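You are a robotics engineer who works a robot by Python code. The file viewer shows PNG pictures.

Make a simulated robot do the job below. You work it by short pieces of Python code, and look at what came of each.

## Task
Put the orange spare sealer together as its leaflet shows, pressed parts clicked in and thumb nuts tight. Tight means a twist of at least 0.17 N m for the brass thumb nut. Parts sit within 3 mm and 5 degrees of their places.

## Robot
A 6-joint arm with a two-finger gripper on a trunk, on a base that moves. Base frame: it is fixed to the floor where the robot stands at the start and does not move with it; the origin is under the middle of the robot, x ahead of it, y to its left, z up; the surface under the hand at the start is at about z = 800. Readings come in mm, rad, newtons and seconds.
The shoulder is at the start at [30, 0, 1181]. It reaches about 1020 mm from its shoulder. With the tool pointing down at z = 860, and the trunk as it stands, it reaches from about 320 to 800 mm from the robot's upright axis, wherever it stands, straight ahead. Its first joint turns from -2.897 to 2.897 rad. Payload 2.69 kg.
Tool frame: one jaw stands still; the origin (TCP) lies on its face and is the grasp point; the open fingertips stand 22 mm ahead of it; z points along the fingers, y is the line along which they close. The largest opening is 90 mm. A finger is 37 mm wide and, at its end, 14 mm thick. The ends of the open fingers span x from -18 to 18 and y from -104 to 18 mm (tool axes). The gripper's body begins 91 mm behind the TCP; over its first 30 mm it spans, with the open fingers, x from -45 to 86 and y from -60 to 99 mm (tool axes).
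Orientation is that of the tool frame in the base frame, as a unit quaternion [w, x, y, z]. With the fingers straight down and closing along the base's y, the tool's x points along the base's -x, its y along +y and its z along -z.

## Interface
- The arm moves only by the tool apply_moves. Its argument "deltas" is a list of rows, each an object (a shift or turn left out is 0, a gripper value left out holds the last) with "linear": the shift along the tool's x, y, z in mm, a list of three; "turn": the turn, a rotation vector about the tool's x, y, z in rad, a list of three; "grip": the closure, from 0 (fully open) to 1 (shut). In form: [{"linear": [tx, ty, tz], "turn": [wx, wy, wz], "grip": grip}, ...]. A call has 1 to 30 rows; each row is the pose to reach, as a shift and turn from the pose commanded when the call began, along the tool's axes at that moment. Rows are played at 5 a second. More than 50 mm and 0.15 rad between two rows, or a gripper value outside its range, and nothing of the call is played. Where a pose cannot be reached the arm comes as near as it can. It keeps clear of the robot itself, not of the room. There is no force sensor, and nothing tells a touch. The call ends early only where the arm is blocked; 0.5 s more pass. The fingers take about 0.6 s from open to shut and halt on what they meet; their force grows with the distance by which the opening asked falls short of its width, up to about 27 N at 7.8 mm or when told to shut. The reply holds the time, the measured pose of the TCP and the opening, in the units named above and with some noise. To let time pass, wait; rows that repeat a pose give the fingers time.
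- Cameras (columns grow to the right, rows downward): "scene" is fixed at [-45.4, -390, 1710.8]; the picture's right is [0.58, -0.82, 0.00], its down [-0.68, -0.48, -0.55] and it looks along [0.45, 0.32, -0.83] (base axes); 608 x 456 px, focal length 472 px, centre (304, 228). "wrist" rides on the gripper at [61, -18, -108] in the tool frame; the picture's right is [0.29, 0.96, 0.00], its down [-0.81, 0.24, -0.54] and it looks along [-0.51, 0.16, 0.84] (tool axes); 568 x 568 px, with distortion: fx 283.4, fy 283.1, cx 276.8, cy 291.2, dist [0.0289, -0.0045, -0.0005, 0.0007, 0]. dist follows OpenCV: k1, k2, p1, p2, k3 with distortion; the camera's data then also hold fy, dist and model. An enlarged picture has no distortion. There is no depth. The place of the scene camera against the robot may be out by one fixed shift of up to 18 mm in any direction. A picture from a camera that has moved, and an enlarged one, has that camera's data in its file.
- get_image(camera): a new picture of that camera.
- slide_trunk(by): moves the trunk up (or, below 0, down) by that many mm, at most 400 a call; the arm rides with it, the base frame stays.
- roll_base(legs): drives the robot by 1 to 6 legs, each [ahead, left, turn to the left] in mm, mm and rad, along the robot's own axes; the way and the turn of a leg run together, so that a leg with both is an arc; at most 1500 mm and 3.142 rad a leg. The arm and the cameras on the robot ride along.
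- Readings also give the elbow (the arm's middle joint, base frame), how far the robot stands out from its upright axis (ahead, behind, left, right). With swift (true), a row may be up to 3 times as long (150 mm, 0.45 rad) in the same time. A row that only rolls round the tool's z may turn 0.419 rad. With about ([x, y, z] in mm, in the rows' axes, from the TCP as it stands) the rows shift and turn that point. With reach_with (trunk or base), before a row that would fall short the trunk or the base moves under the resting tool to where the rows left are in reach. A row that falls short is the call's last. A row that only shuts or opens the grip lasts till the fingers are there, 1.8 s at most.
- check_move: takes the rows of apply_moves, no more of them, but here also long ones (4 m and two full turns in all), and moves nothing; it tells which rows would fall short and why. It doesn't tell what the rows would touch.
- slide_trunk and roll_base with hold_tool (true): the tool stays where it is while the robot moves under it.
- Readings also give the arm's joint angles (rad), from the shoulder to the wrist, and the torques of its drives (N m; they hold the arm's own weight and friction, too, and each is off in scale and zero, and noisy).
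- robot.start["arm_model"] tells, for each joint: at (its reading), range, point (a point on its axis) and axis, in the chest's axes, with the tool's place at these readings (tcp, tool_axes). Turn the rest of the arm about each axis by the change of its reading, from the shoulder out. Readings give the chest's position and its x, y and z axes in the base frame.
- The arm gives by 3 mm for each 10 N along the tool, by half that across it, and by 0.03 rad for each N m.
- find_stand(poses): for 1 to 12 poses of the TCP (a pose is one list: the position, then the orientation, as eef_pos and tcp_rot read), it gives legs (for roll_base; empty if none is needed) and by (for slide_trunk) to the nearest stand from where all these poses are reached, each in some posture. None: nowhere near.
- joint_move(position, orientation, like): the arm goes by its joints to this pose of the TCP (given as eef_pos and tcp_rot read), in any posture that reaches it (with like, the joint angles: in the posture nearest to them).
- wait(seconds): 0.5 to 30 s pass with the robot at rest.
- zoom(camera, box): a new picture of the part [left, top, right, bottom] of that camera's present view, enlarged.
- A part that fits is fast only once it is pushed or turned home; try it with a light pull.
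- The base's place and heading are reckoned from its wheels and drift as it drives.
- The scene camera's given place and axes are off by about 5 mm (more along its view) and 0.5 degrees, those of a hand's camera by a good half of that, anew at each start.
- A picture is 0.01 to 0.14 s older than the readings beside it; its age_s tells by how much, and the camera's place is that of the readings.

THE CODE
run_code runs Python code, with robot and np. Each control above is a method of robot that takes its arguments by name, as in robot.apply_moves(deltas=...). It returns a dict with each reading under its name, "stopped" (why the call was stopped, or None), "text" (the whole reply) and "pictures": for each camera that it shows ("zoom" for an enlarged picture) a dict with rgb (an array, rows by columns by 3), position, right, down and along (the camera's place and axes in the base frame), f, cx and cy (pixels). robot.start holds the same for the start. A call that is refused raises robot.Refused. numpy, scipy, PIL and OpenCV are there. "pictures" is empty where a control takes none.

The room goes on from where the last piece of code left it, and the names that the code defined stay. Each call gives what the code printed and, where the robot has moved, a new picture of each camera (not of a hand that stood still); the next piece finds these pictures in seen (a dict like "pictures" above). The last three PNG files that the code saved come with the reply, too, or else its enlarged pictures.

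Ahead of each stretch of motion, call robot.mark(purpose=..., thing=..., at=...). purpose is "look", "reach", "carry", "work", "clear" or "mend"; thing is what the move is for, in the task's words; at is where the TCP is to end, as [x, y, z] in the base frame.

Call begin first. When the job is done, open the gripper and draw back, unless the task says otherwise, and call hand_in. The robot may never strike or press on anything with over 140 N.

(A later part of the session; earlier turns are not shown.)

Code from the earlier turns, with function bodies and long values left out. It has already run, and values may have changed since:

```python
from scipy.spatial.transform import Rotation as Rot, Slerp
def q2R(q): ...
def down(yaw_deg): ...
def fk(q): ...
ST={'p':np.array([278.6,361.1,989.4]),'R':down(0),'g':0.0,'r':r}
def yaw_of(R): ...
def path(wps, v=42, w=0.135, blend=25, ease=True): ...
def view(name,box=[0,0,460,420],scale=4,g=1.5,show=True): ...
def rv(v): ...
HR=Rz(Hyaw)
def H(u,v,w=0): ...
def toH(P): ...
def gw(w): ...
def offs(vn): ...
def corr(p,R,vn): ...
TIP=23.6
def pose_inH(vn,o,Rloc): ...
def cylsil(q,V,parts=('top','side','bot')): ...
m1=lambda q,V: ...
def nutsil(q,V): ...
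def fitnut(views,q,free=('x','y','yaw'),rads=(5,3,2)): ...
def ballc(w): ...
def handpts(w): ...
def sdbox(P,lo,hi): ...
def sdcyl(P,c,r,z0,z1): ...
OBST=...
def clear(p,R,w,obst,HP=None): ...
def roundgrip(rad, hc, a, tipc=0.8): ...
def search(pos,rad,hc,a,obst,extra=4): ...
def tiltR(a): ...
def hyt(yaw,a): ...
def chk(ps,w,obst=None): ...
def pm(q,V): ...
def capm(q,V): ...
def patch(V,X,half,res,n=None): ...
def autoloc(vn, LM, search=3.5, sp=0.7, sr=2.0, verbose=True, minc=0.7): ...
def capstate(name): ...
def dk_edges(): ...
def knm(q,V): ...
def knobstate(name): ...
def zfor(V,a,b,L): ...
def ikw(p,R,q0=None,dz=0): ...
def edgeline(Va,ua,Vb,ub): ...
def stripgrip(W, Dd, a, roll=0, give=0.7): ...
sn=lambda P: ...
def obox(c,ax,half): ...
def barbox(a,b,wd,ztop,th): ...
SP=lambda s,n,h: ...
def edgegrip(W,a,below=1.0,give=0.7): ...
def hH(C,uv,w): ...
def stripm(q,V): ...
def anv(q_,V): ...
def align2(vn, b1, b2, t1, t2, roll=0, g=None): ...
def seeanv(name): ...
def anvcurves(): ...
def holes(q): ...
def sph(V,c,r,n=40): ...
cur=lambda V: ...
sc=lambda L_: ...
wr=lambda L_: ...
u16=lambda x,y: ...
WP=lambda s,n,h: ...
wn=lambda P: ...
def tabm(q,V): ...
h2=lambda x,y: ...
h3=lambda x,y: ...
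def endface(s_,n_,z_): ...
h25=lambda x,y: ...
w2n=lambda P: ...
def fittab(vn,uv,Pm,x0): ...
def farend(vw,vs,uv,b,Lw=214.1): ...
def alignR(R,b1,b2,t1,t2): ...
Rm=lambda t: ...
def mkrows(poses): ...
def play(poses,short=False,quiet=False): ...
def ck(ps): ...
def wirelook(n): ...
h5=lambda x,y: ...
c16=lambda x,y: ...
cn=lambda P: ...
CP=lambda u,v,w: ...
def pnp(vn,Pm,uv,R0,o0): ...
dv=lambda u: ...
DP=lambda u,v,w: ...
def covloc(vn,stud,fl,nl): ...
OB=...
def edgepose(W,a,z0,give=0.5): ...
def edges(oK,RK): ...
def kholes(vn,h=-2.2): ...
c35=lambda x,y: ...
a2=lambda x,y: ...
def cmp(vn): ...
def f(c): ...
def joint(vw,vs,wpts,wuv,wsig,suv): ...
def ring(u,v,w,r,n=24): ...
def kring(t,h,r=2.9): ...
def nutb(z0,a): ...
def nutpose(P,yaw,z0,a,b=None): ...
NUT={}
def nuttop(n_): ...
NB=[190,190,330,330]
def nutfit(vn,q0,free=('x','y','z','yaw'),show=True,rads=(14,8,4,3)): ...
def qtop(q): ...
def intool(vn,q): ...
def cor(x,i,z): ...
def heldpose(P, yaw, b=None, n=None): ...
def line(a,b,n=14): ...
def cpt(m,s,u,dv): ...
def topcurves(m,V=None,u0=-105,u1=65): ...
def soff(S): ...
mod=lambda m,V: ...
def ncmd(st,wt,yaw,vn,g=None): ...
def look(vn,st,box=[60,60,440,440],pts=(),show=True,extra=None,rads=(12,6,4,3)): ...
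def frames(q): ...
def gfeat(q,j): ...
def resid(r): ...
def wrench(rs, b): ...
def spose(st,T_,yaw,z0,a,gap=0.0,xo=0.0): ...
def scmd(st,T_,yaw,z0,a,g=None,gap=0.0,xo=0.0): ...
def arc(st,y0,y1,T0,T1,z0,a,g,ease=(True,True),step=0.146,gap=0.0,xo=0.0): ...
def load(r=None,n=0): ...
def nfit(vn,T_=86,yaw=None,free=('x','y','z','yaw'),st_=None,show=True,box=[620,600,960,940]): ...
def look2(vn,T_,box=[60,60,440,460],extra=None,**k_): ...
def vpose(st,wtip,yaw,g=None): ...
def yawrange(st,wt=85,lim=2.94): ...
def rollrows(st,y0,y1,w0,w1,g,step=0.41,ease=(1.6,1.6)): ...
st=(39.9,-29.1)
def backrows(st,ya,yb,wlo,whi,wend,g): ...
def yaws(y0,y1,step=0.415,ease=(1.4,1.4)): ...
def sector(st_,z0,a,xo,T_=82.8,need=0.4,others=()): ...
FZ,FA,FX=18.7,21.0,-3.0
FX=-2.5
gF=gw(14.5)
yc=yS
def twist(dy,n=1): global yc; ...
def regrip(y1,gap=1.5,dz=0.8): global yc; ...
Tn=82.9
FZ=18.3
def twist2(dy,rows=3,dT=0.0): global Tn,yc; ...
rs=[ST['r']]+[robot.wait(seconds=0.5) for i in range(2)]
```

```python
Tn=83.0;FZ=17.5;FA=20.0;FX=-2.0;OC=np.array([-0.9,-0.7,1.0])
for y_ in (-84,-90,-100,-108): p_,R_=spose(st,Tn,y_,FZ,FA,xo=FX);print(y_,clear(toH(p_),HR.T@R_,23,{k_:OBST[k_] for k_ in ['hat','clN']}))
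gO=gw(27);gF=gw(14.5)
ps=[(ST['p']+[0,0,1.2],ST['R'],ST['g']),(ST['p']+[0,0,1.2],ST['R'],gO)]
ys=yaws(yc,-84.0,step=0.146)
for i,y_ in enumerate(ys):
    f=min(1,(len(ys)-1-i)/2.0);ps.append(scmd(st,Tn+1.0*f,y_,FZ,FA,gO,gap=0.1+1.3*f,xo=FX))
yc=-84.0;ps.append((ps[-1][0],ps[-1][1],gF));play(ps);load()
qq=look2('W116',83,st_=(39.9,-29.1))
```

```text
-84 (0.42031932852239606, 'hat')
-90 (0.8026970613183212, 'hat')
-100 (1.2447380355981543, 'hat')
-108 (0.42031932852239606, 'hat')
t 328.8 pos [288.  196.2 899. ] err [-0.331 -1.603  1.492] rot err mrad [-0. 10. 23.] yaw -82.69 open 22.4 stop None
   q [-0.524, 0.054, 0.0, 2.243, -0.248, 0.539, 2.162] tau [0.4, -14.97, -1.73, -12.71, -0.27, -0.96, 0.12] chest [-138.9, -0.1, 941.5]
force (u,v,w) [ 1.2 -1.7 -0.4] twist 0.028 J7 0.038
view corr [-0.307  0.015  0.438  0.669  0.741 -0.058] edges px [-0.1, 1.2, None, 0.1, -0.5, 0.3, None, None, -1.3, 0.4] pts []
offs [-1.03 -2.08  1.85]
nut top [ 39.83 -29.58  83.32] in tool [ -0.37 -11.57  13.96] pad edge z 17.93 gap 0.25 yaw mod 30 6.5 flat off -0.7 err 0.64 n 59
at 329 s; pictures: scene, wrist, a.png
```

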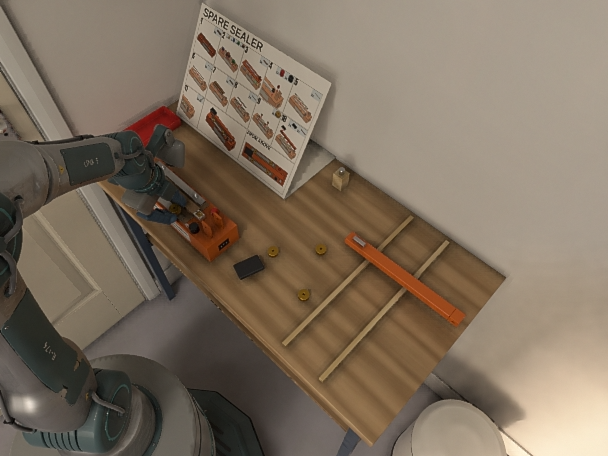

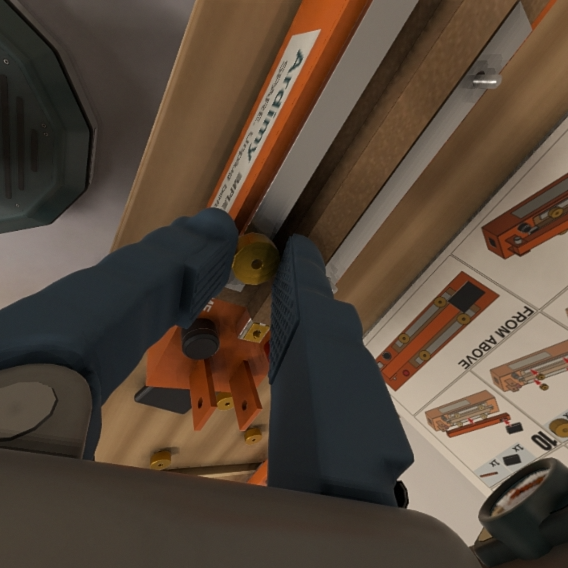

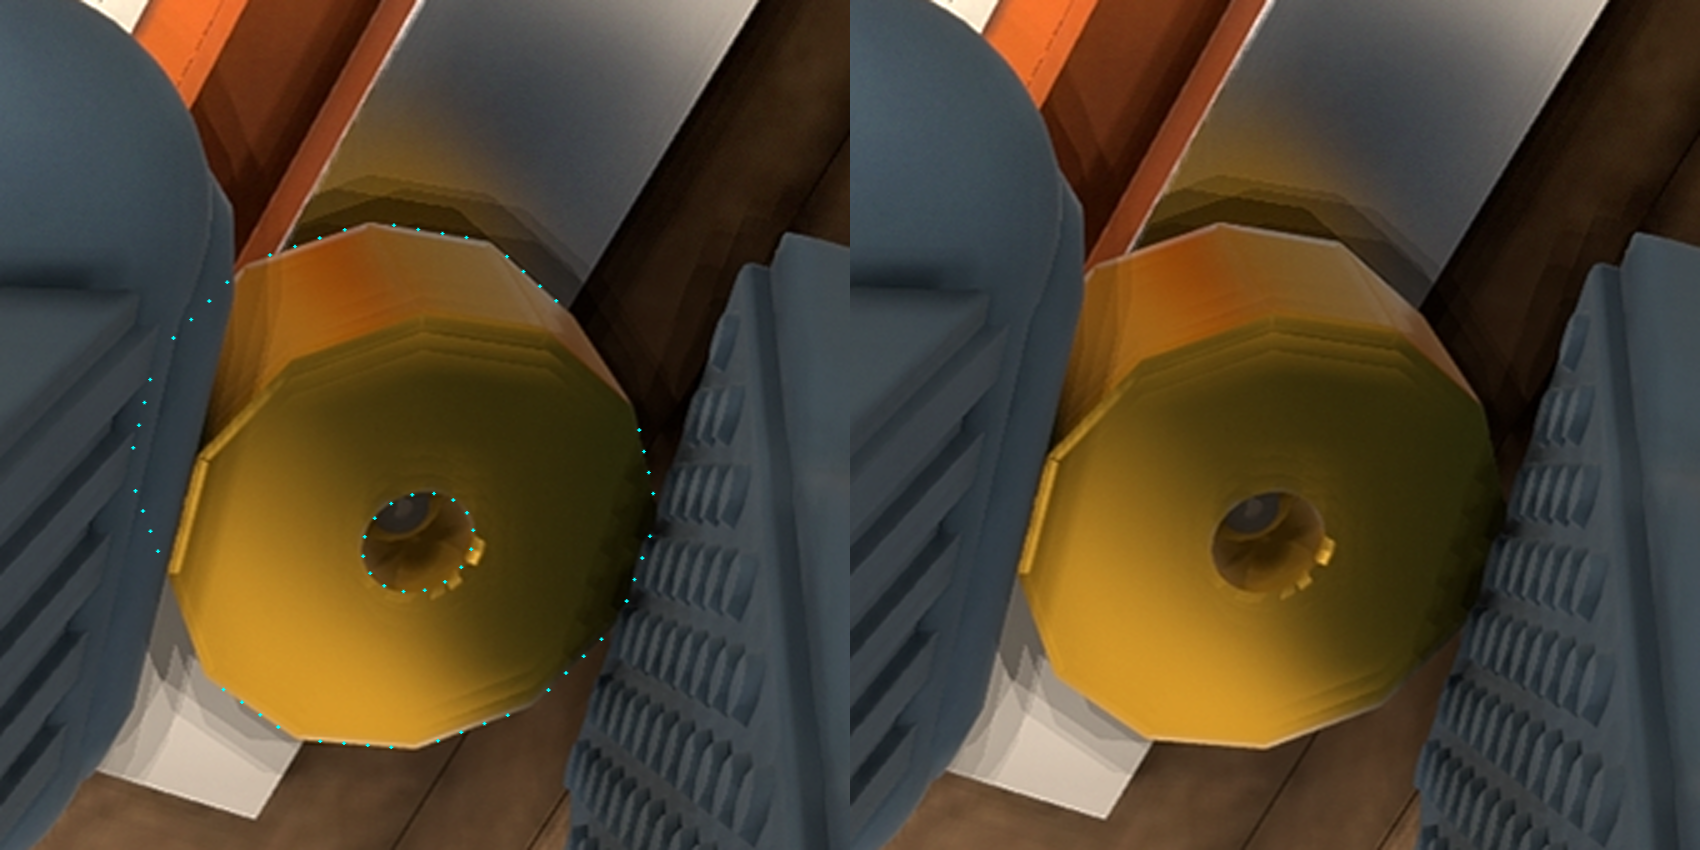

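```python
ST['R']=rv(np.array([-1.5,9.5,20])/1000)@ST['R'];print(yaw_of(ST['R']))
yc=yaw_of(ST['R']);OC=np.array([-1.0,-1.3,1.0]);FX=-1.0
c=scmd(st,Tn,yc,FZ,FA,gF,xo=FX);print(c[0]-ST['p'],Rot.from_matrix(c[1]@ST['R'].T).as_rotvec())
fs=[(0.0,1),(0.45,1),(0.85,1),(1,1)]
ps=[scmd(st,Tn-2.3*a_,yc-9*f,FZ,FA,gF,xo=FX) for f,a_ in fs];yc-=9;Tn-=2.3
r=play(ps);load()
qq=look2('W117',83,st_=(39.9,-29.1))
```

```text
-82.8458174983787
[ 0.077 -0.286 -0.034] [ 0.002 -0.009  0.   ]
t 330.0 pos [286.5 192.6 899.4] err [-2.109 -3.981  4.226] rot err mrad [ 7. -1.  6.] yaw -91.64 open 22.1 stop None
   q [-0.552, 0.063, 0.0, 2.236, -0.344, 0.569, 2.419] tau [0.72, -12.01, -1.34, -10.78, -0.33, -0.57, 0.18] chest [-139.4, -0.1, 941.5]
force (u,v,w) [ 0.8 -2.9  5.9] twist 0.102 J7 0.097
view corr [-0.019  0.668 -0.67   0.079  1.06  -0.169] edges px [-0.3, 1.0, None, 0.1, -0.4, 0.6, None, None, -1.3, 0.2] pts []
offs [-1.71 -1.86  4.36]
nut top [ 39.86 -29.54  83.23] in tool [ -0.44 -11.31  14.26] pad edge z 18.36 gap 0.04 yaw mod 30 6.3 flat off 8.1 err 0.48 n 56
at 330 s; pictures: scene, wrist, a.png
```

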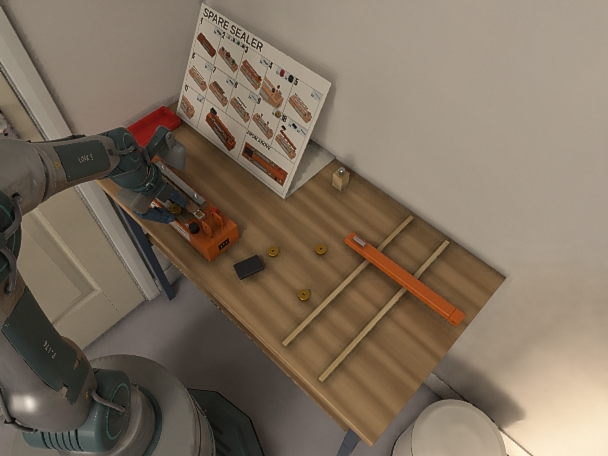

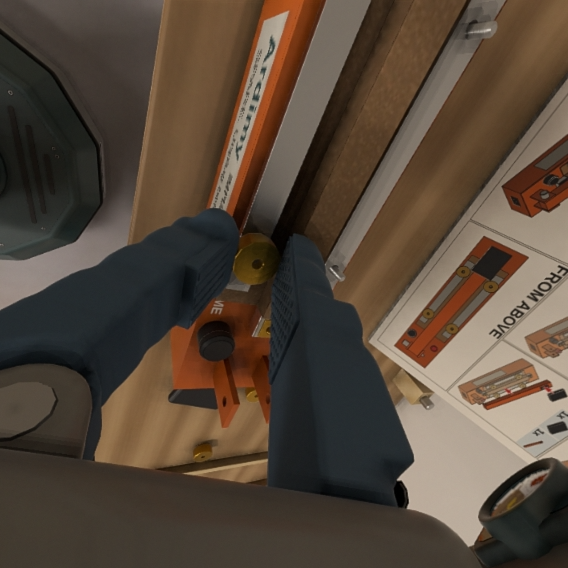

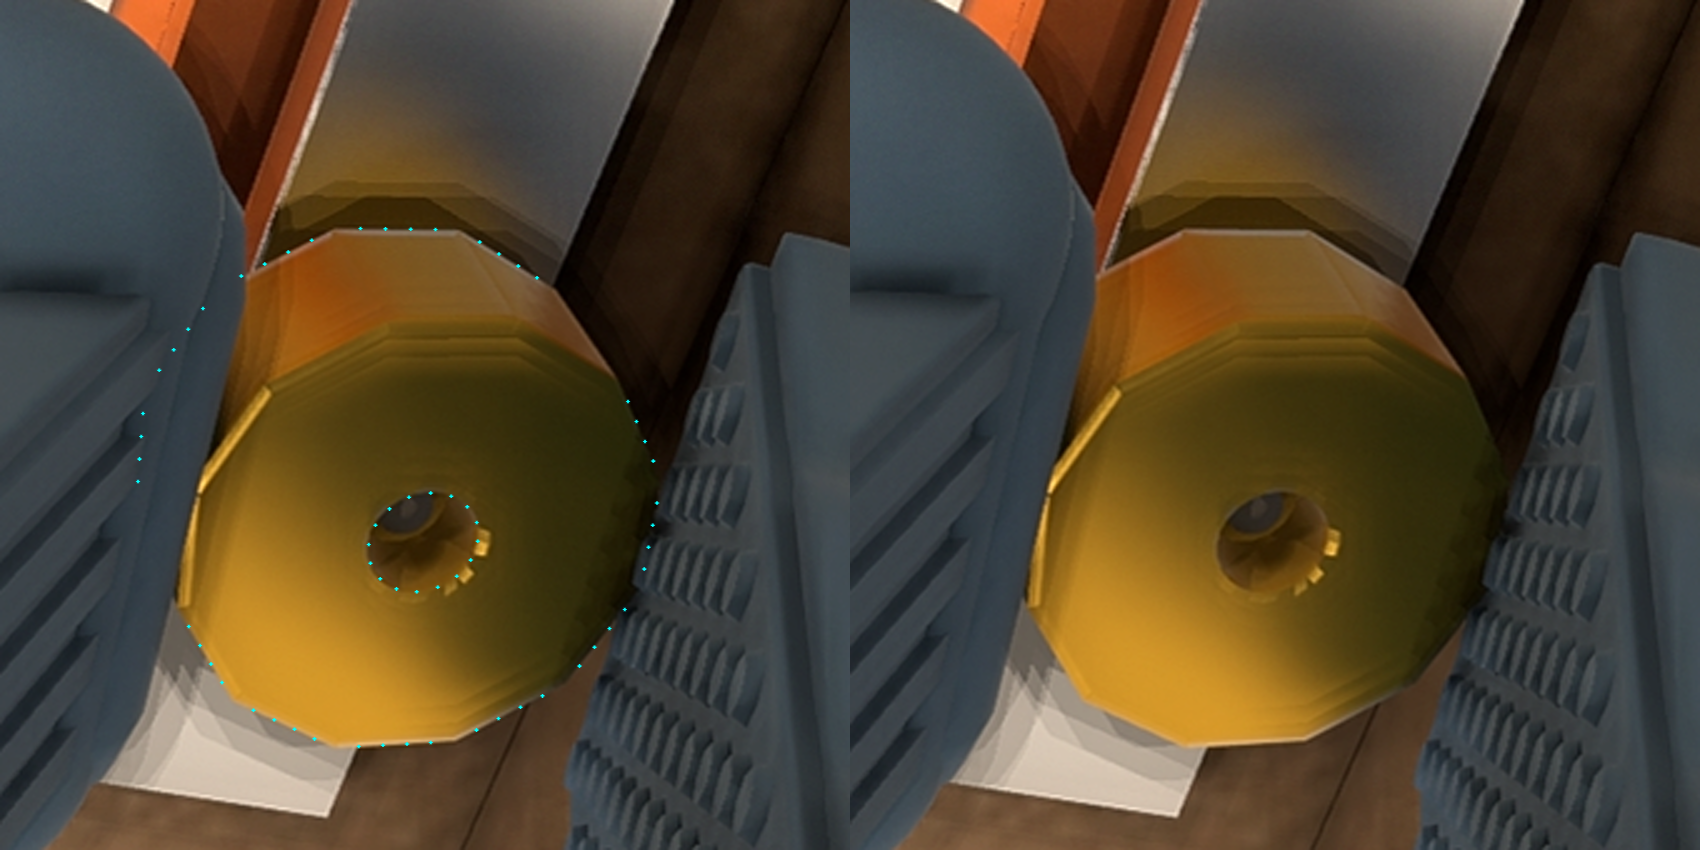

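```python
def slow(dy,rows=6,dT=0.0):
    global yc,Tn
    ps=[scmd(st,Tn+dT*min(1,2*f),yc-dy*f,FZ,FA,gF,xo=FX) for f in np.linspace(0,1,rows+1)[1:]];yc-=dy;Tn+=dT
    r=play(ps,quiet=True);e=1000*Rot.from_matrix(q2R(r['tcp_rot'])@ST['R'].T).as_rotvec()[2]
    print('yaw %.1f open %.1f lag %.0f mrad'%(yc,r['opening'],e),end=' ');return load()
F_,M_=slow(3,6,-0.8)
rs=[robot.wait(seconds=0.5) for i in range(2)];print([round(resid(r)[5],2) for r in rs])
qq=look2('W118',83,st_=(39.9,-29.1))
```

```text
yaw -94.8 open 21.5 lag 3 mrad force (u,v,w) [ 1.8 -4.   8.9] twist -0.039 J7 -0.033
[np.float64(0.02), np.float64(0.02)]
view corr [-0.298  0.874 -0.355 -0.12   0.422 -0.283] edges px [-0.2, 0.9, None, -0.6, -0.4, 0.4, None, 2.1, -1.4, 0.0] pts []
offs [-1.79 -2.25  4.97]
nut top [ 40.04 -29.53  83.14] in tool [ -0.24 -11.22  14.21] pad edge z 18.27 gap -0.07 yaw mod 30 6.1 flat off 11.1 err 0.49 n 57
at 332 s; pictures: scene, wrist, a.png
```

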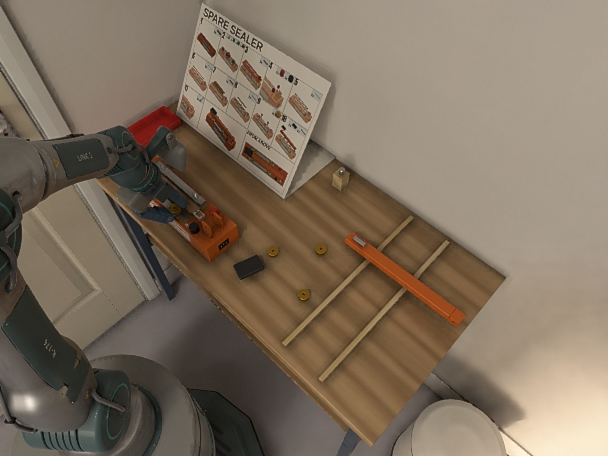

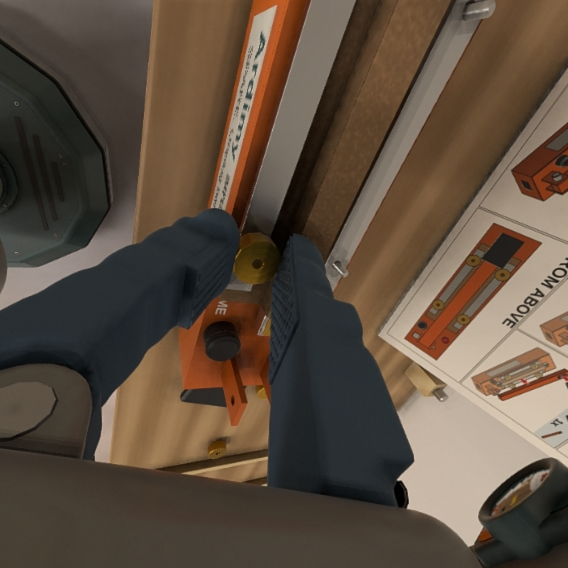

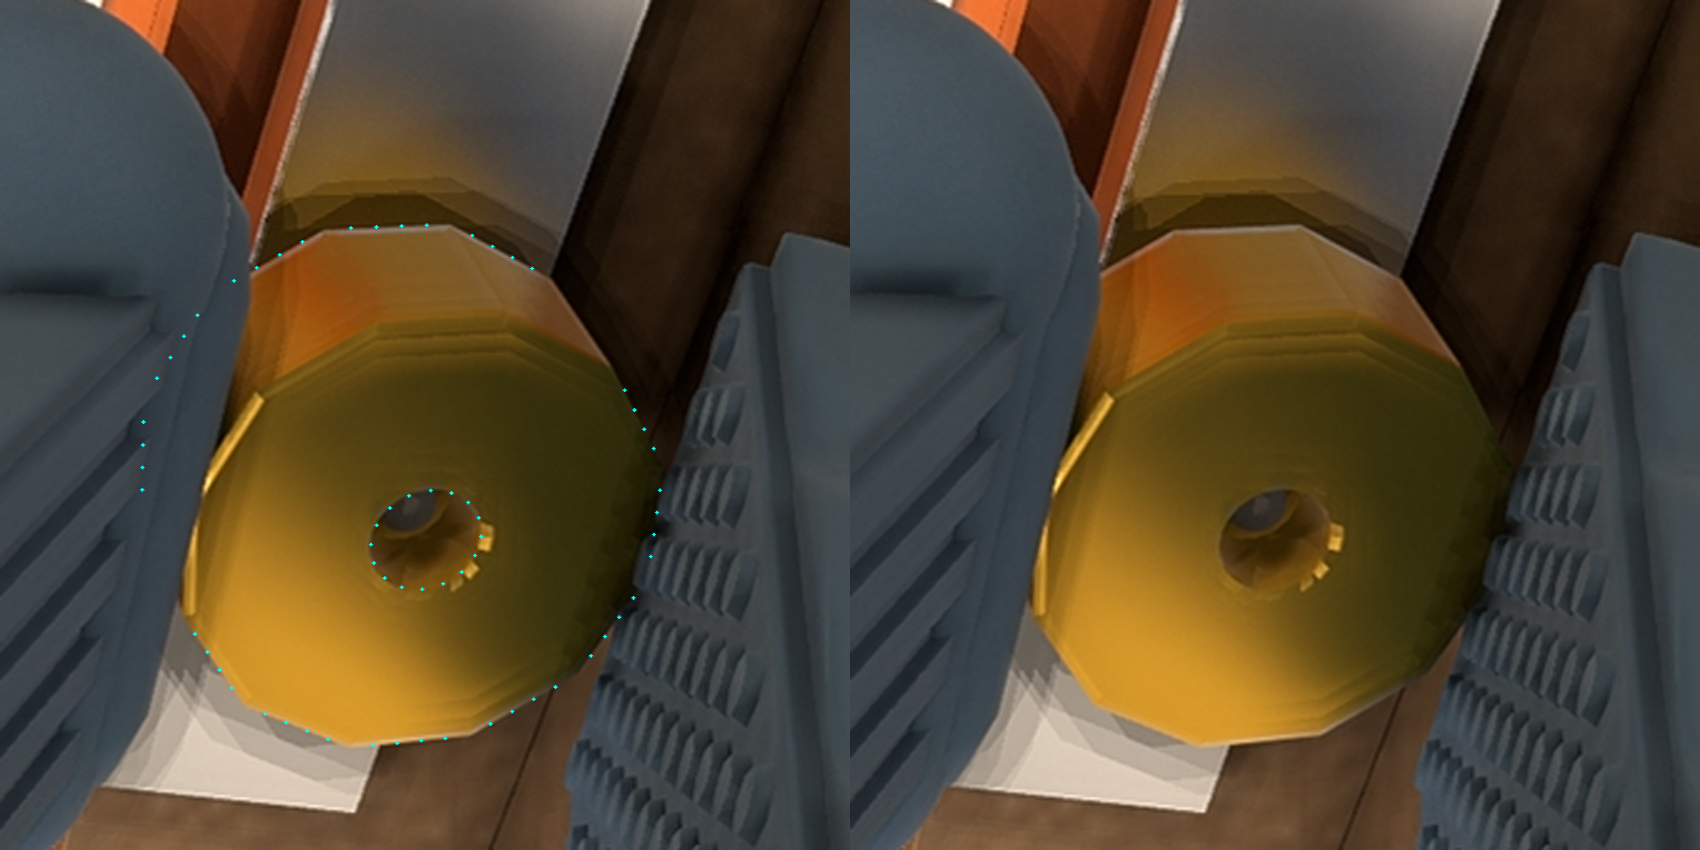

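```python
F_,M_=slow(8,6,0)
rs=[robot.wait(seconds=0.5) for i in range(2)];print([round(resid(r)[5],2) for r in rs])
qq=look2('W119',83,st_=(39.9,-29.1))
```

```text
yaw -102.8 open 21.0 lag 8 mrad force (u,v,w) [-0.  -6.1  5.6] twist 0.013 J7 0.008
[np.float64(-0.03), np.float64(-0.05)]
view corr [-0.719 -0.256 -0.327  0.792  0.712 -1.322] edges px [-0.5, 0.8, None, 0.2, -0.6, 0.4, None, -0.5, -1.1, -0.1] pts []
offs [-2.11 -1.4   5.11]
nut top [ 39.71 -29.53  83.28] in tool [ -0.54 -10.87  14.35] pad edge z 18.40 gap -0.43 yaw mod 30 6.4 flat off -11.0 err 0.72 n 54
at 335 s; pictures: scene, wrist, a.png
```

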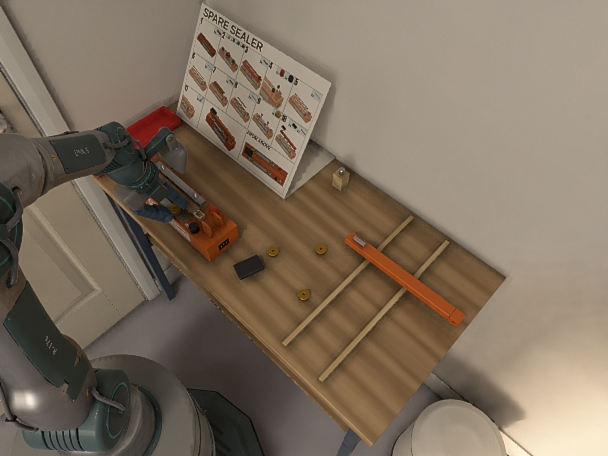

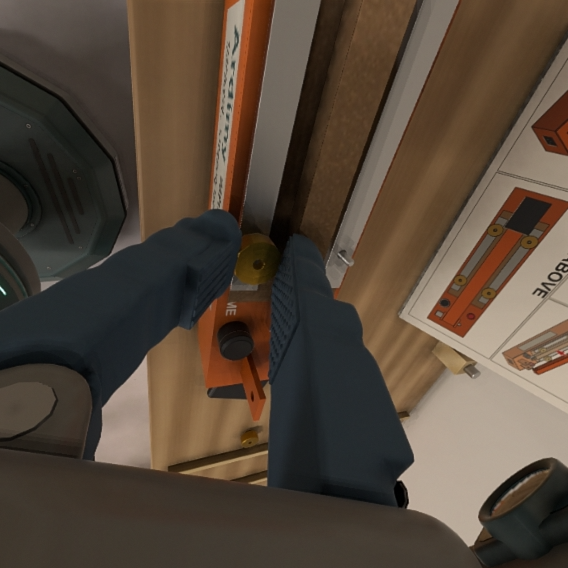

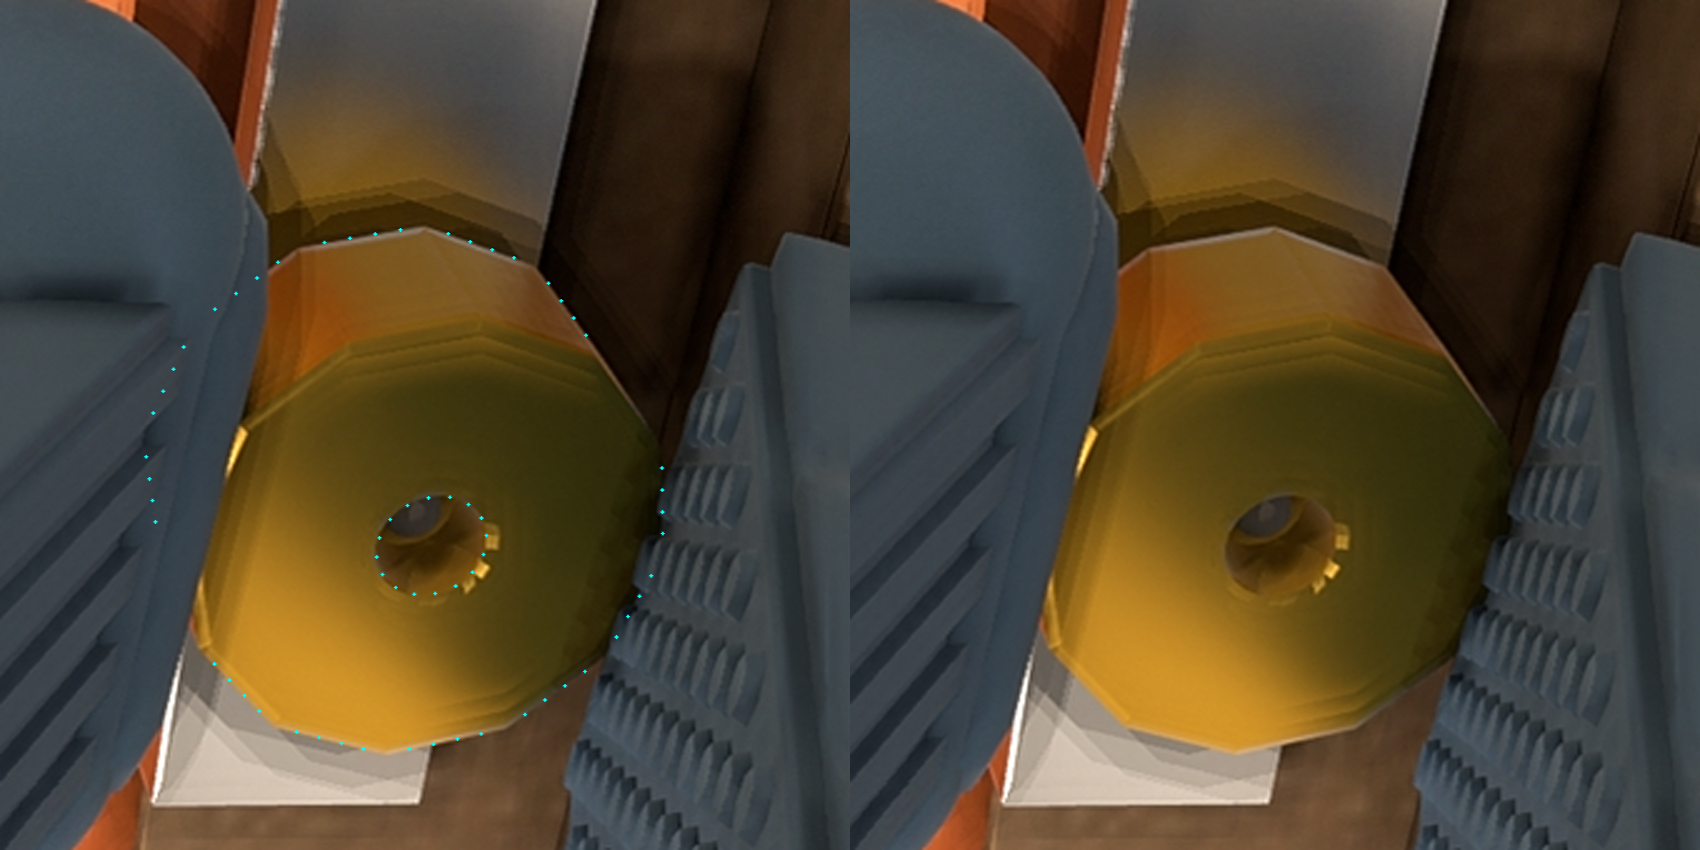

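```python
gF=gw(12.5)
F_,M_=slow(7.5,6,0)
rs=[robot.wait(seconds=0.5) for i in range(2)];print([round(resid(r)[5],2) for r in rs],rs[-1]['joint angles'])
qq=look2('W120',83,st_=(39.9,-29.1))
```

```text
yaw -110.3 open 20.8 lag 12 mrad force (u,v,w) [ 1.5 -3.5  8.5] twist 0.201 J7 0.207
[np.float64(0.17), np.float64(0.11)] [-0.599, 0.101, 0.0, 2.187, -0.442, 0.689, 2.841]
view corr [-0.046 -0.636 -0.427 -0.161  0.592 -0.613] edges px [-0.4, 0.8, None, 0.0, -0.5, 0.6, None, -0.3, -0.7, -0.0] pts []
offs [-2.12 -1.45  5.01]
nut top [ 39.93 -29.36  83.02] in tool [ -0.64 -10.81  14.54] pad edge z 18.59 gap -0.48 yaw mod 30 4.8 flat off -5.1 err 0.91 n 52
at 337 s; pictures: scene, wrist, a.png
```

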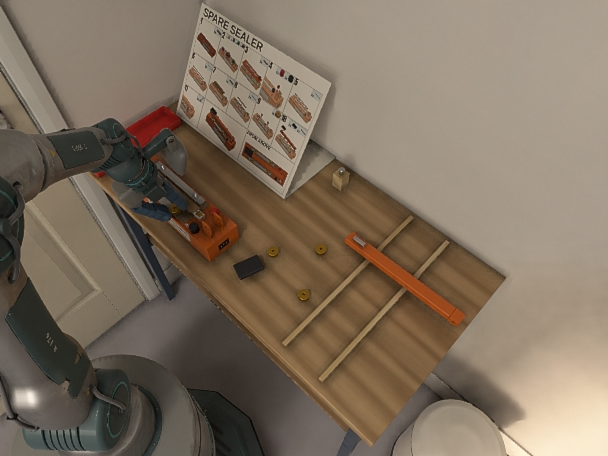

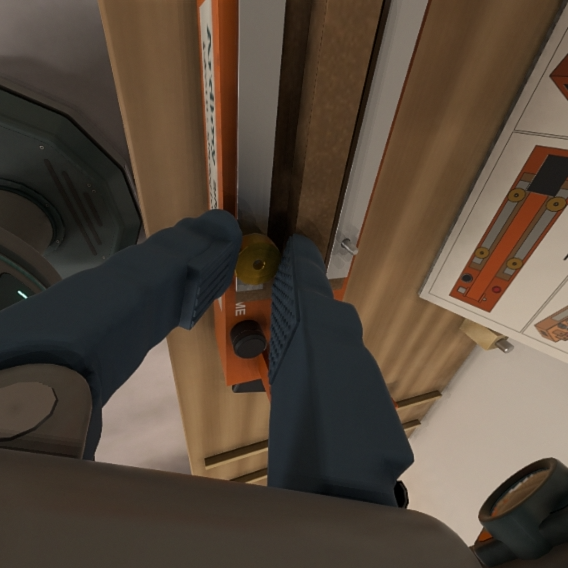

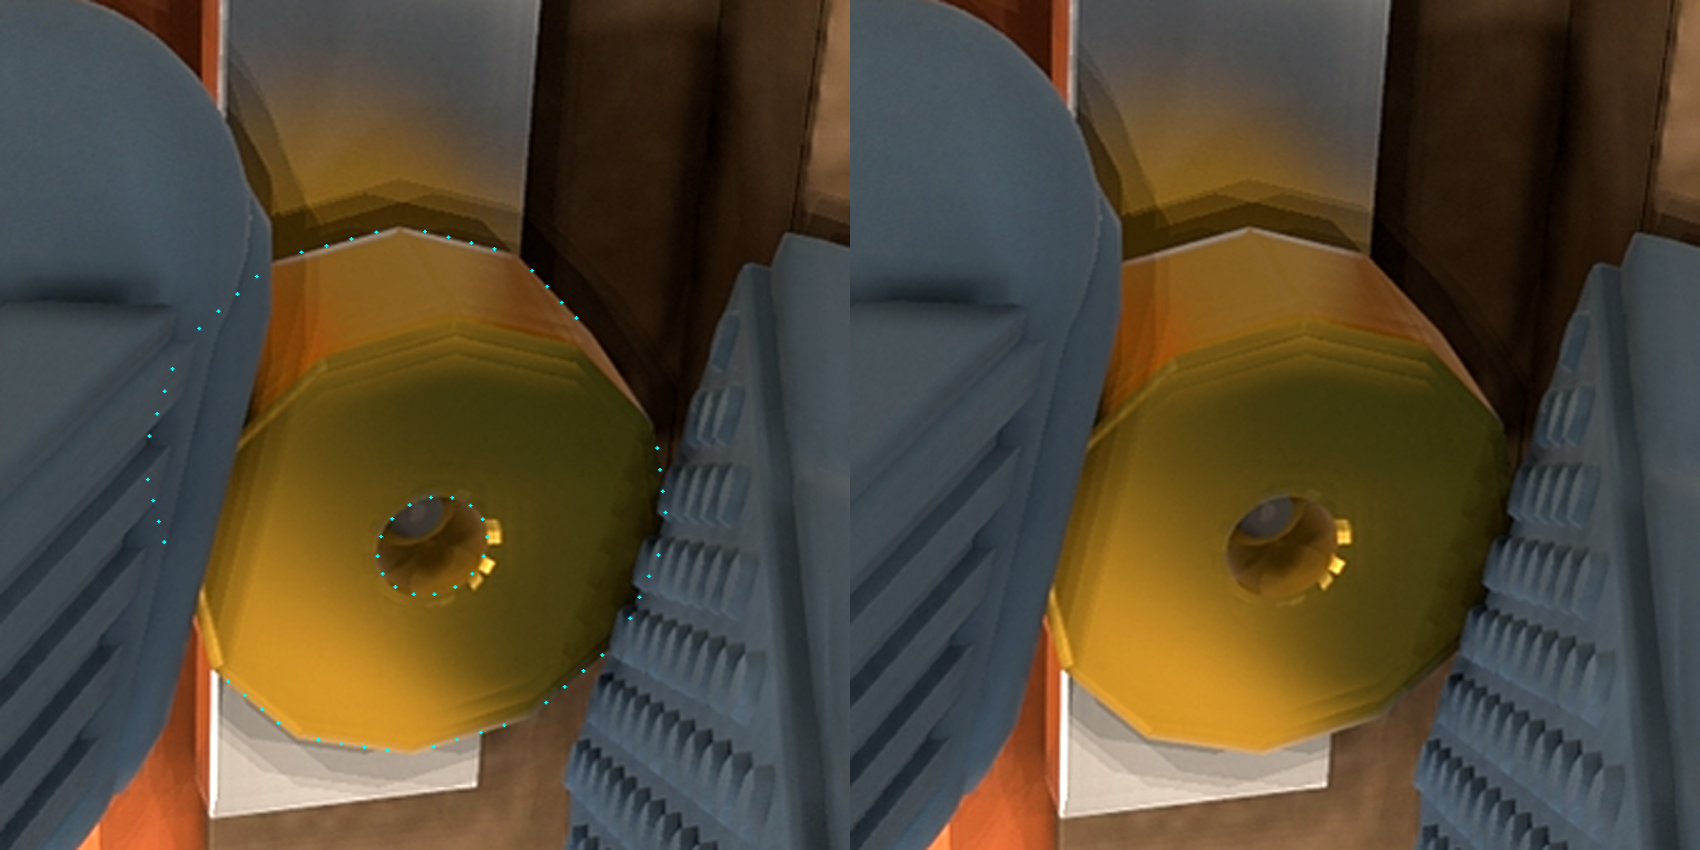

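```python
F_,M_=slow(5.5,5,0)
rs=[robot.wait(seconds=0.5) for i in range(2)];print([round(resid(r)[5],2) for r in rs],rs[-1]['joint angles'])
qq=look2('W121',83,st_=(39.9,-29.1))
```

```text
yaw -115.8 open 20.8 lag 16 mrad force (u,v,w) [ 1.1 -4.   5. ] twist 0.309 J7 0.288
[np.float64(0.27), np.float64(0.23)] [-0.607, 0.117, 0.0, 2.168, -0.447, 0.731, 2.936]
view corr [-0.045 -0.579 -0.09   0.76   0.929 -0.807] edges px [-0.1, 0.8, None, 0.3, -0.4, 0.6, None, -0.2, -0.5, -0.2] pts []
offs [-1.91 -1.19  5.14]
nut top [ 40.   -29.18  82.62] in tool [ -0.79 -10.86  15.11] pad edge z 19.11 gap -0.45 yaw mod 30 1.3 flat off -3.5 err 0.75 n 51
at 340 s; pictures: scene, wrist, a.png
```

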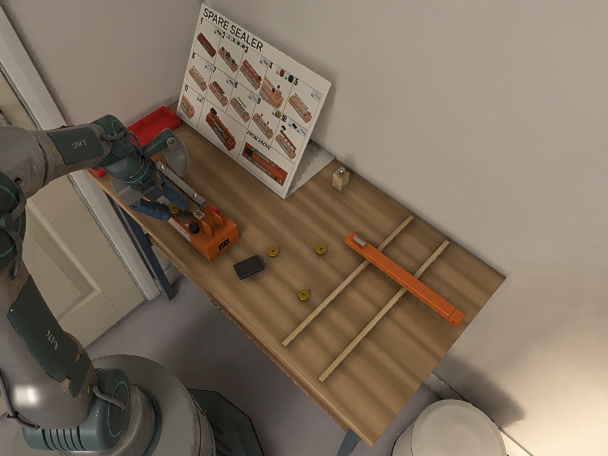

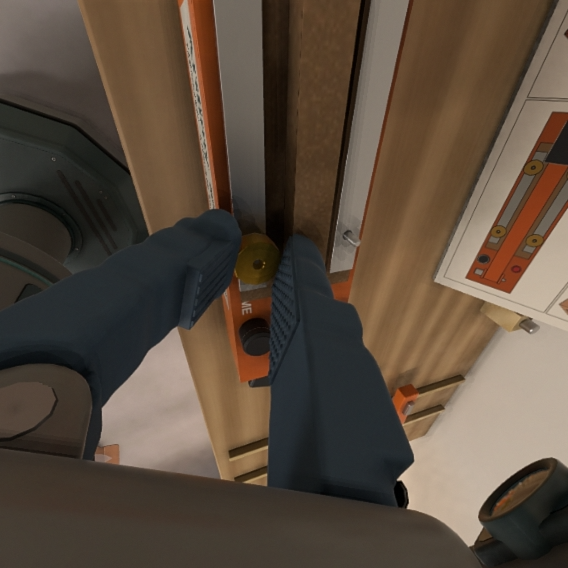

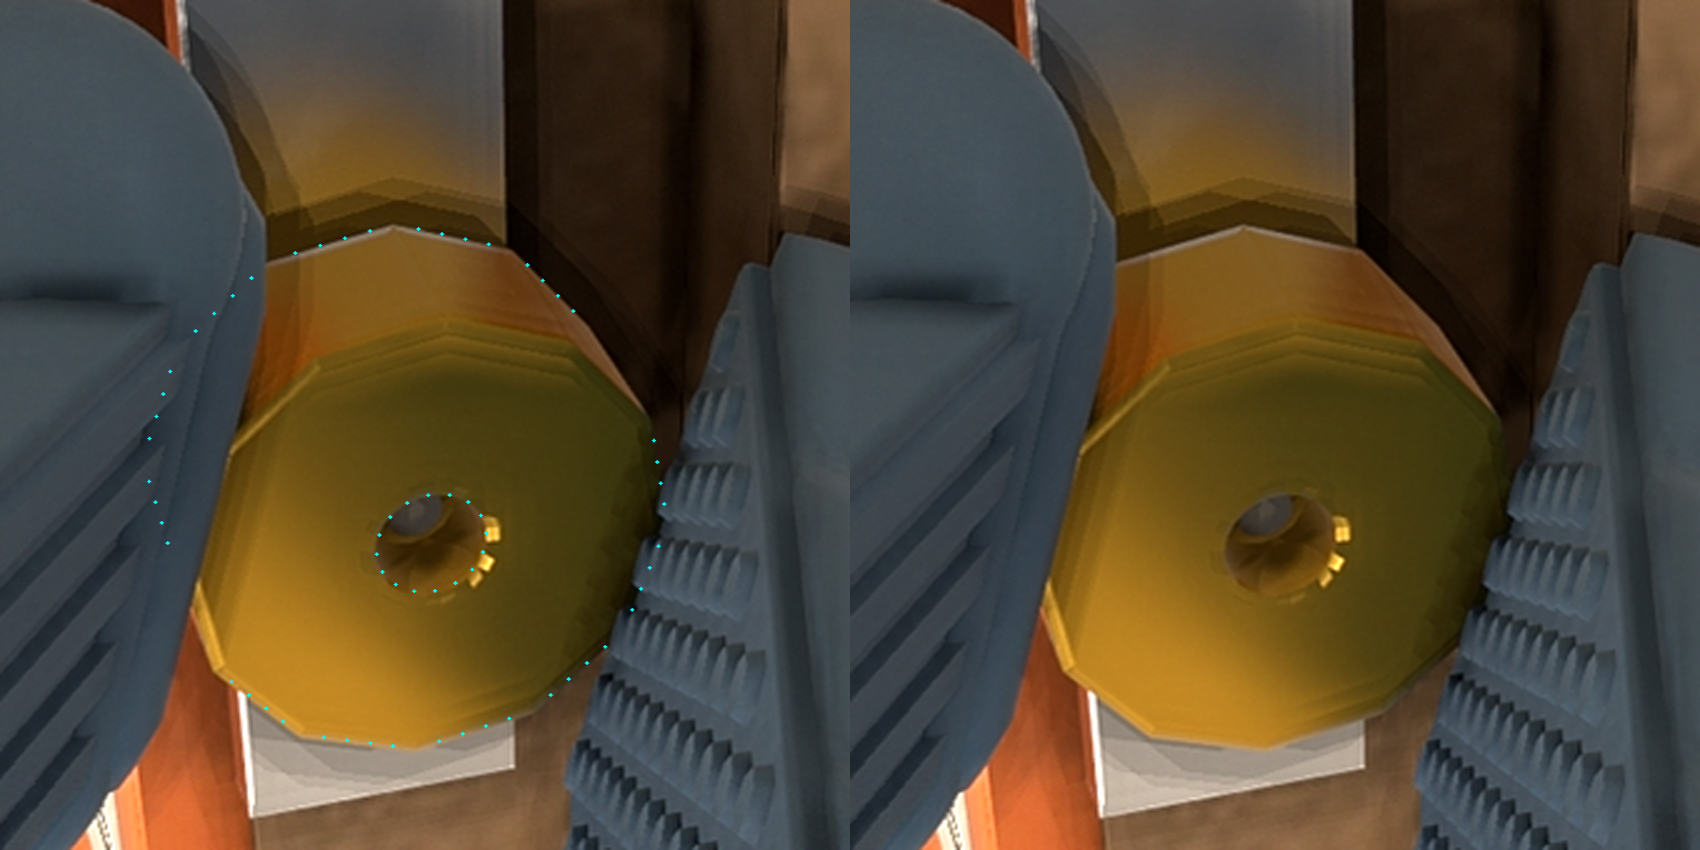

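```python
del OBST['nut']
OBST['nNR']=lambda Q: sdcyl(Q,(40,-29),12.4,72.8,83)
PADc=np.array([292.0,0.2]);PADa=np.radians(-26.0)
OB['pad']=obox([*PADc,808],[[np.cos(PADa),np.sin(PADa),0],[-np.sin(PADa),np.cos(PADa),0],[0,0,1]],[30.5,21.5,9])
OB.pop('clamp',None)
NZ0,NA=17.3,16.5
def nuttop(n_): return np.array([NUT[n_]['x'],NUT[n_]['y'],813.9])
for n_ in 'ACD':
    out=[]
    for y_ in NUT[n_]['yaw']%30+np.arange(-120,150,30):
        p_,R_=nutpose(nuttop(n_),y_,NZ0,NA);out.append((round(y_),round(clear(p_+R_[:,1]*2.5,R_,30,{k_:f_ for k_,f_ in OB.items() if k_!='table'})[0])))
    print(n_,out)
print({k_:(f_(np.array([[307,-170,805.],[420,-140,805],[307,-190,805]])).round(0)) for k_,f_ in OB.items()})
```

```text
A [(-112, -9), (-82, -9), (-52, 0), (-22, 12), (8, 2), (38, 0), (68, 3), (98, -1), (128, 4)]
C [(-107, 15), (-77, 8), (-47, -4), (-17, -4), (13, -4), (43, -2), (73, 11), (103, 12), (133, 6)]
D [(-120, 56), (-90, 60), (-60, 44), (-30, 35), (0, 36), (30, 37), (60, 51), (90, 63), (120, 53)]
{'table': array([5., 5., 5.]), 'railR': array([108., 173.,  88.]), 'railL': array([ 5., 47.,  6.]), 'pad': array([138., 154., 158.])}
at 340 s; pictures: none, as the robot has not moved
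```

```python
def release_rows(up):
    p0=ST['p']+[0,0,up];R0=ST['R'];return [(p0,R0,ST['g']),(p0,R0,gw(28))],p0,R0
yP=NUT['A']['yaw']-30
pg,Rg=nutpose(nuttop('A'),yP,NZ0,NA);pre=pg+Rg[:,1]*2.5-Rg[:,2]*14
rows,p0,R0=release_rows(3.0)
robot.mark(purpose='clear',thing='brass thumb nut',at=(p0-R0[:,2]*20).tolist())
play(rows,short=True)
wps=[(p0+R0[:,1]*1.2-R0[:,2]*4,None,None),(p0+R0[:,1]*1.2-R0[:,2]*24+[0,0,4],None,None),(H(110,-25,150),down(-92)@tiltR(19),gw(30)),(H(195,10,125),down(-55)@tiltR(17),gw(30)),(pre+[0,4,20],down(yP-6)@tiltR(NA),gw(30)),(pre,Rg,gw(30))]
ps=path(wps,blend=20,v=32,w=0.14);ck(ps);chk(ps,28)
print([toH(p_+R_[:,2]*TIP).round(0).tolist() for p_,R_,g_ in ps],[round(clear(p_,R_,30,OB)[0]) for p_,R_,g_ in ps])
```

```text
t 340.6 pos [287.7 192.1 900.2] err [-0.714 -1.953  2.826] rot err mrad [9. 1. 1.] yaw -115.96 open 28.0 stop None
15 every row is in reach
least clearance (0.22863773165695928, 'nNR')
[[41.0, -16.0, 85.0], [46.0, -21.0, 105.0], [67.0, -20.0, 113.0], [89.0, -18.0, 121.0], [110.0, -16.0, 125.0], [127.0, -10.0, 122.0], [143.0, -3.0, 117.0], [160.0, 3.0, 112.0], [176.0, 10.0, 107.0], [191.0, 19.0, 98.0], [202.0, 34.0, 83.0], [212.0, 51.0, 66.0], [222.0, 67.0, 50.0], [228.0, 74.0, 31.0], [230.0, 74.0, 23.0]] [75, 95, 103, 111, 115, 112, 98, 87, 81, 73, 58, 41, 25, 16, 14]
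at 341 s; pictures: scene, wrist
```

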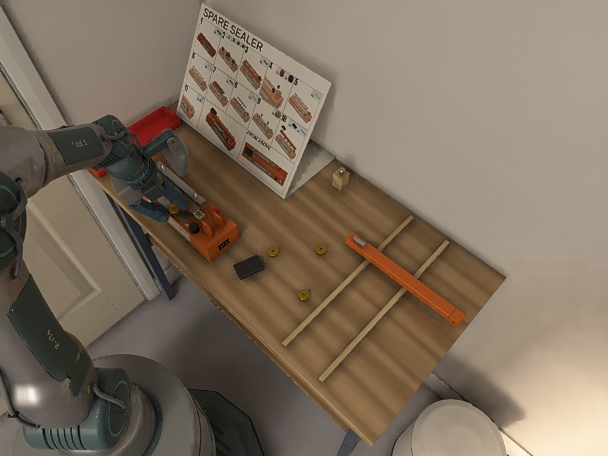

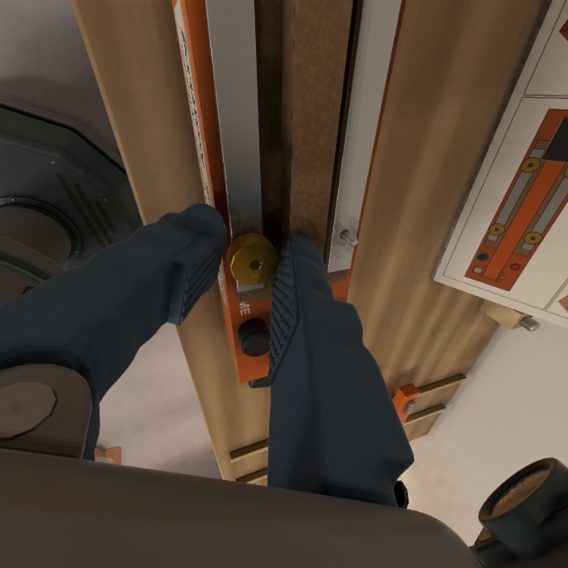

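```python
robot.mark(purpose='reach',thing='brass thumb nut',at=pg.tolist())
play(ps)
def pickfit(vn,n_):
    view(vn,box=NB,scale=6,show=False);q=nutfit(vn,dict(NUT[n_],z=803.9));intool(vn,q);print('offs',offs(vn)[0].round(2),(1000*Rot.from_matrix(offs(vn)[1]).as_rotvec()).round(0));return q
q=pickfit('W122','A')
```

```text
t 344.7 pos [355.8 -14.1 844.6] err [ 0.584 -0.395 -0.021] rot err mrad [9. 1. 3.] yaw -22.18 open 30.0 stop None
   q [0.178, 0.3, 0.0, 2.075, 0.429, 0.754, -0.106] tau [0.66, -21.67, -1.4, -10.2, 0.3, -0.12, 0.18] chest [-139.1, 0.9, 941.1]
{'x': 352.35, 'y': -19.21, 'z': 804.58, 'yaw': 11.55} n 64 med px 0.12
top centre in tool [  0.78 -14.09  28.25] pad edge z 31.66 gap 2.59 axis [ 0.005  0.289 -0.957] flat off 3.8
offs [ 0.02 -0.93  1.08] [7. 3. 3.]
at 345 s; pictures: scene, wrist, a.png
```

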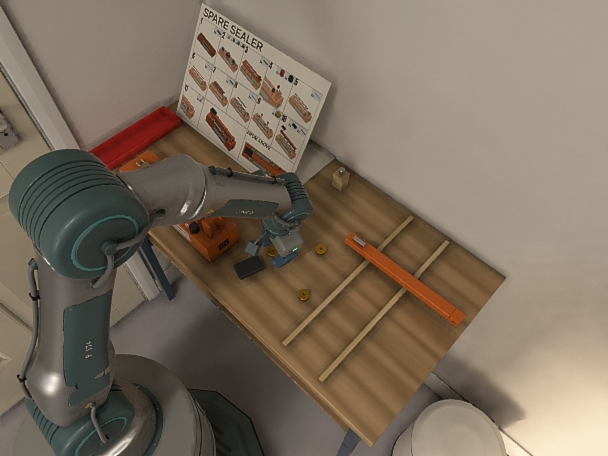

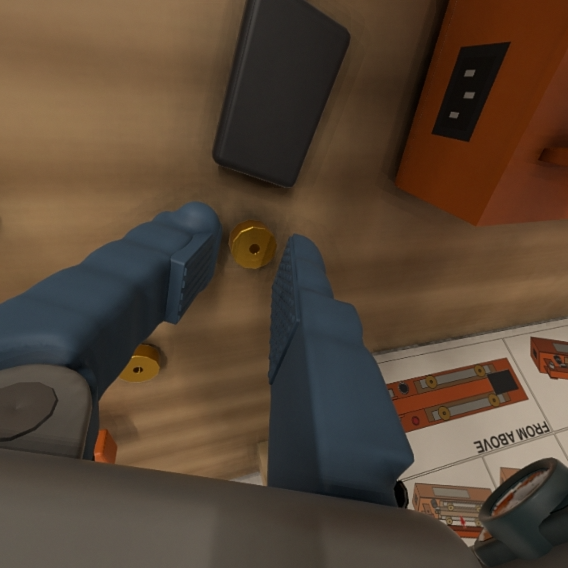

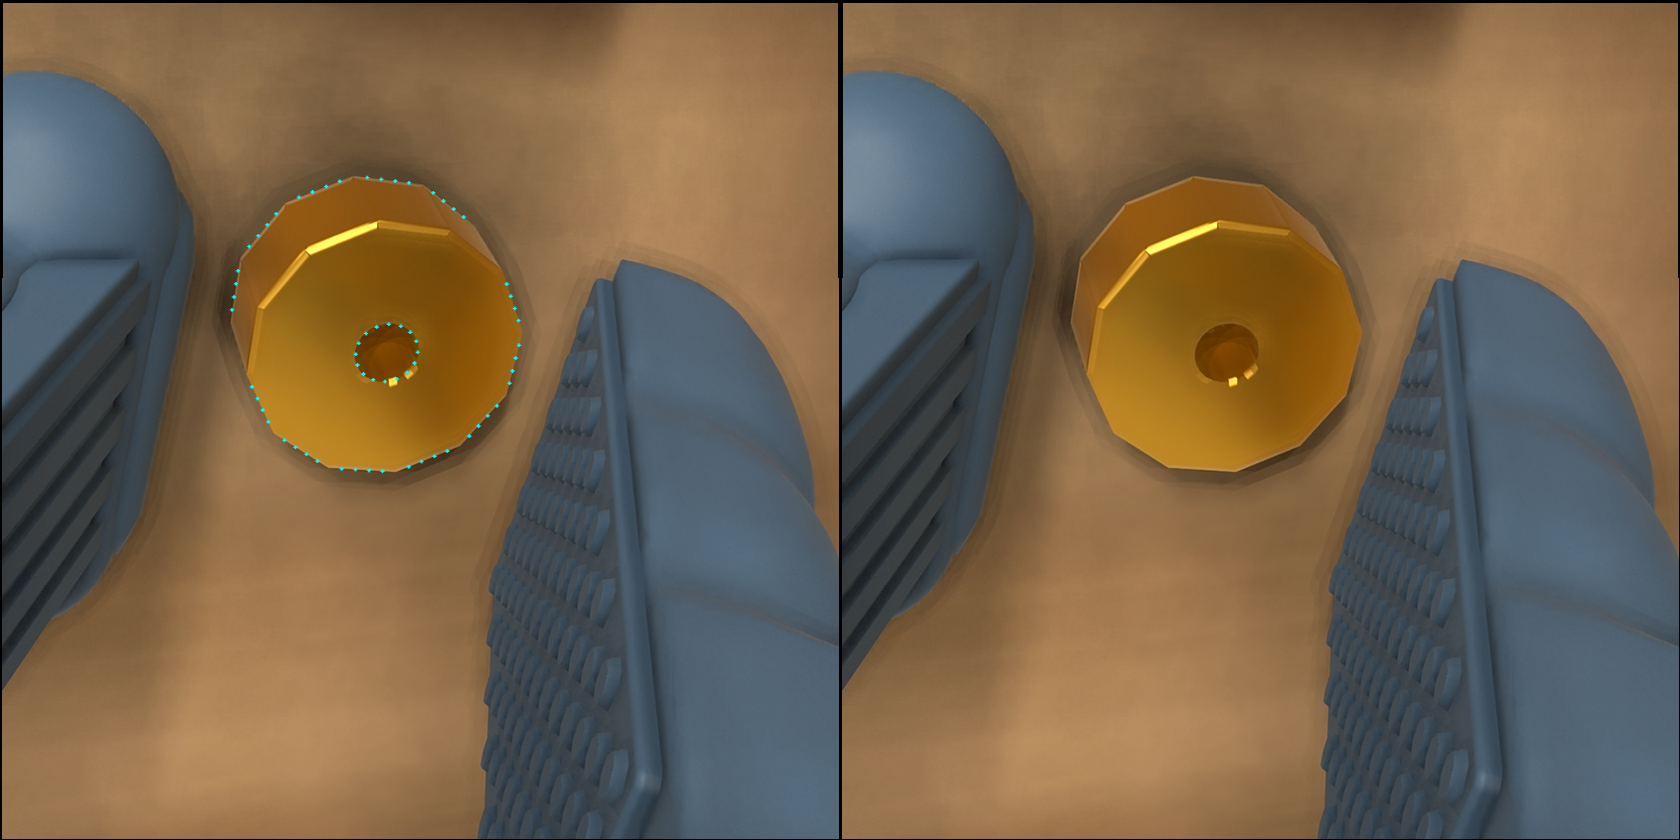

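```python
view('Wpad',box=[180,0,400,220],scale=5,show=False)
def pickclose(vn,q,vn2):
    yw=yaw_of(ST['R']);yw+=(q['yaw']-yw+15)%30-15
    pg,Rg=nutpose(qtop(q),yw,NZ0,NA);pc,Rc=corr(pg-Rg[:,1]*0.1,Rg,vn)
    ps=path([(pc+Rc[:,1]*1.5-Rc[:,2]*3,Rc,gw(28)),(pc,Rc,gw(28))],v=7,blend=2)
    play(ps+[(pc,Rc,gw(16.8))])
    view(vn2,box=NB,scale=6,show=False);q=nutfit(vn2,dict(q,rx=0,ry=0),free=('x','y','z','yaw','rx','ry'));return q,intool(vn2,q)
q,(bN,nN)=pickclose('W122',q,'W123')
```

```text
t 346.7 pos [353.8 -13.3 830.5] err [-0.739 -1.658  0.435] rot err mrad [6. 1. 2.] yaw -18.47 open 21.5 stop None
   q [0.171, 0.326, 0.0, 2.082, 0.433, 0.731, -0.171] tau [1.08, -21.18, -1.41, -9.55, 0.27, 0.06, 0.11] chest [-139.1, 0.8, 941.1]
{'x': 351.89, 'y': -19.77, 'z': 804.1, 'yaw': 19.94, 'rx': -4.76, 'ry': 0.2} n 53 med px 0.18
top centre in tool [  0.75 -10.84  13.98] pad edge z 17.39 gap -0.67 axis [ 0.047  0.347 -0.937] flat off 8.5
at 347 s; pictures: scene, wrist, a.png
```

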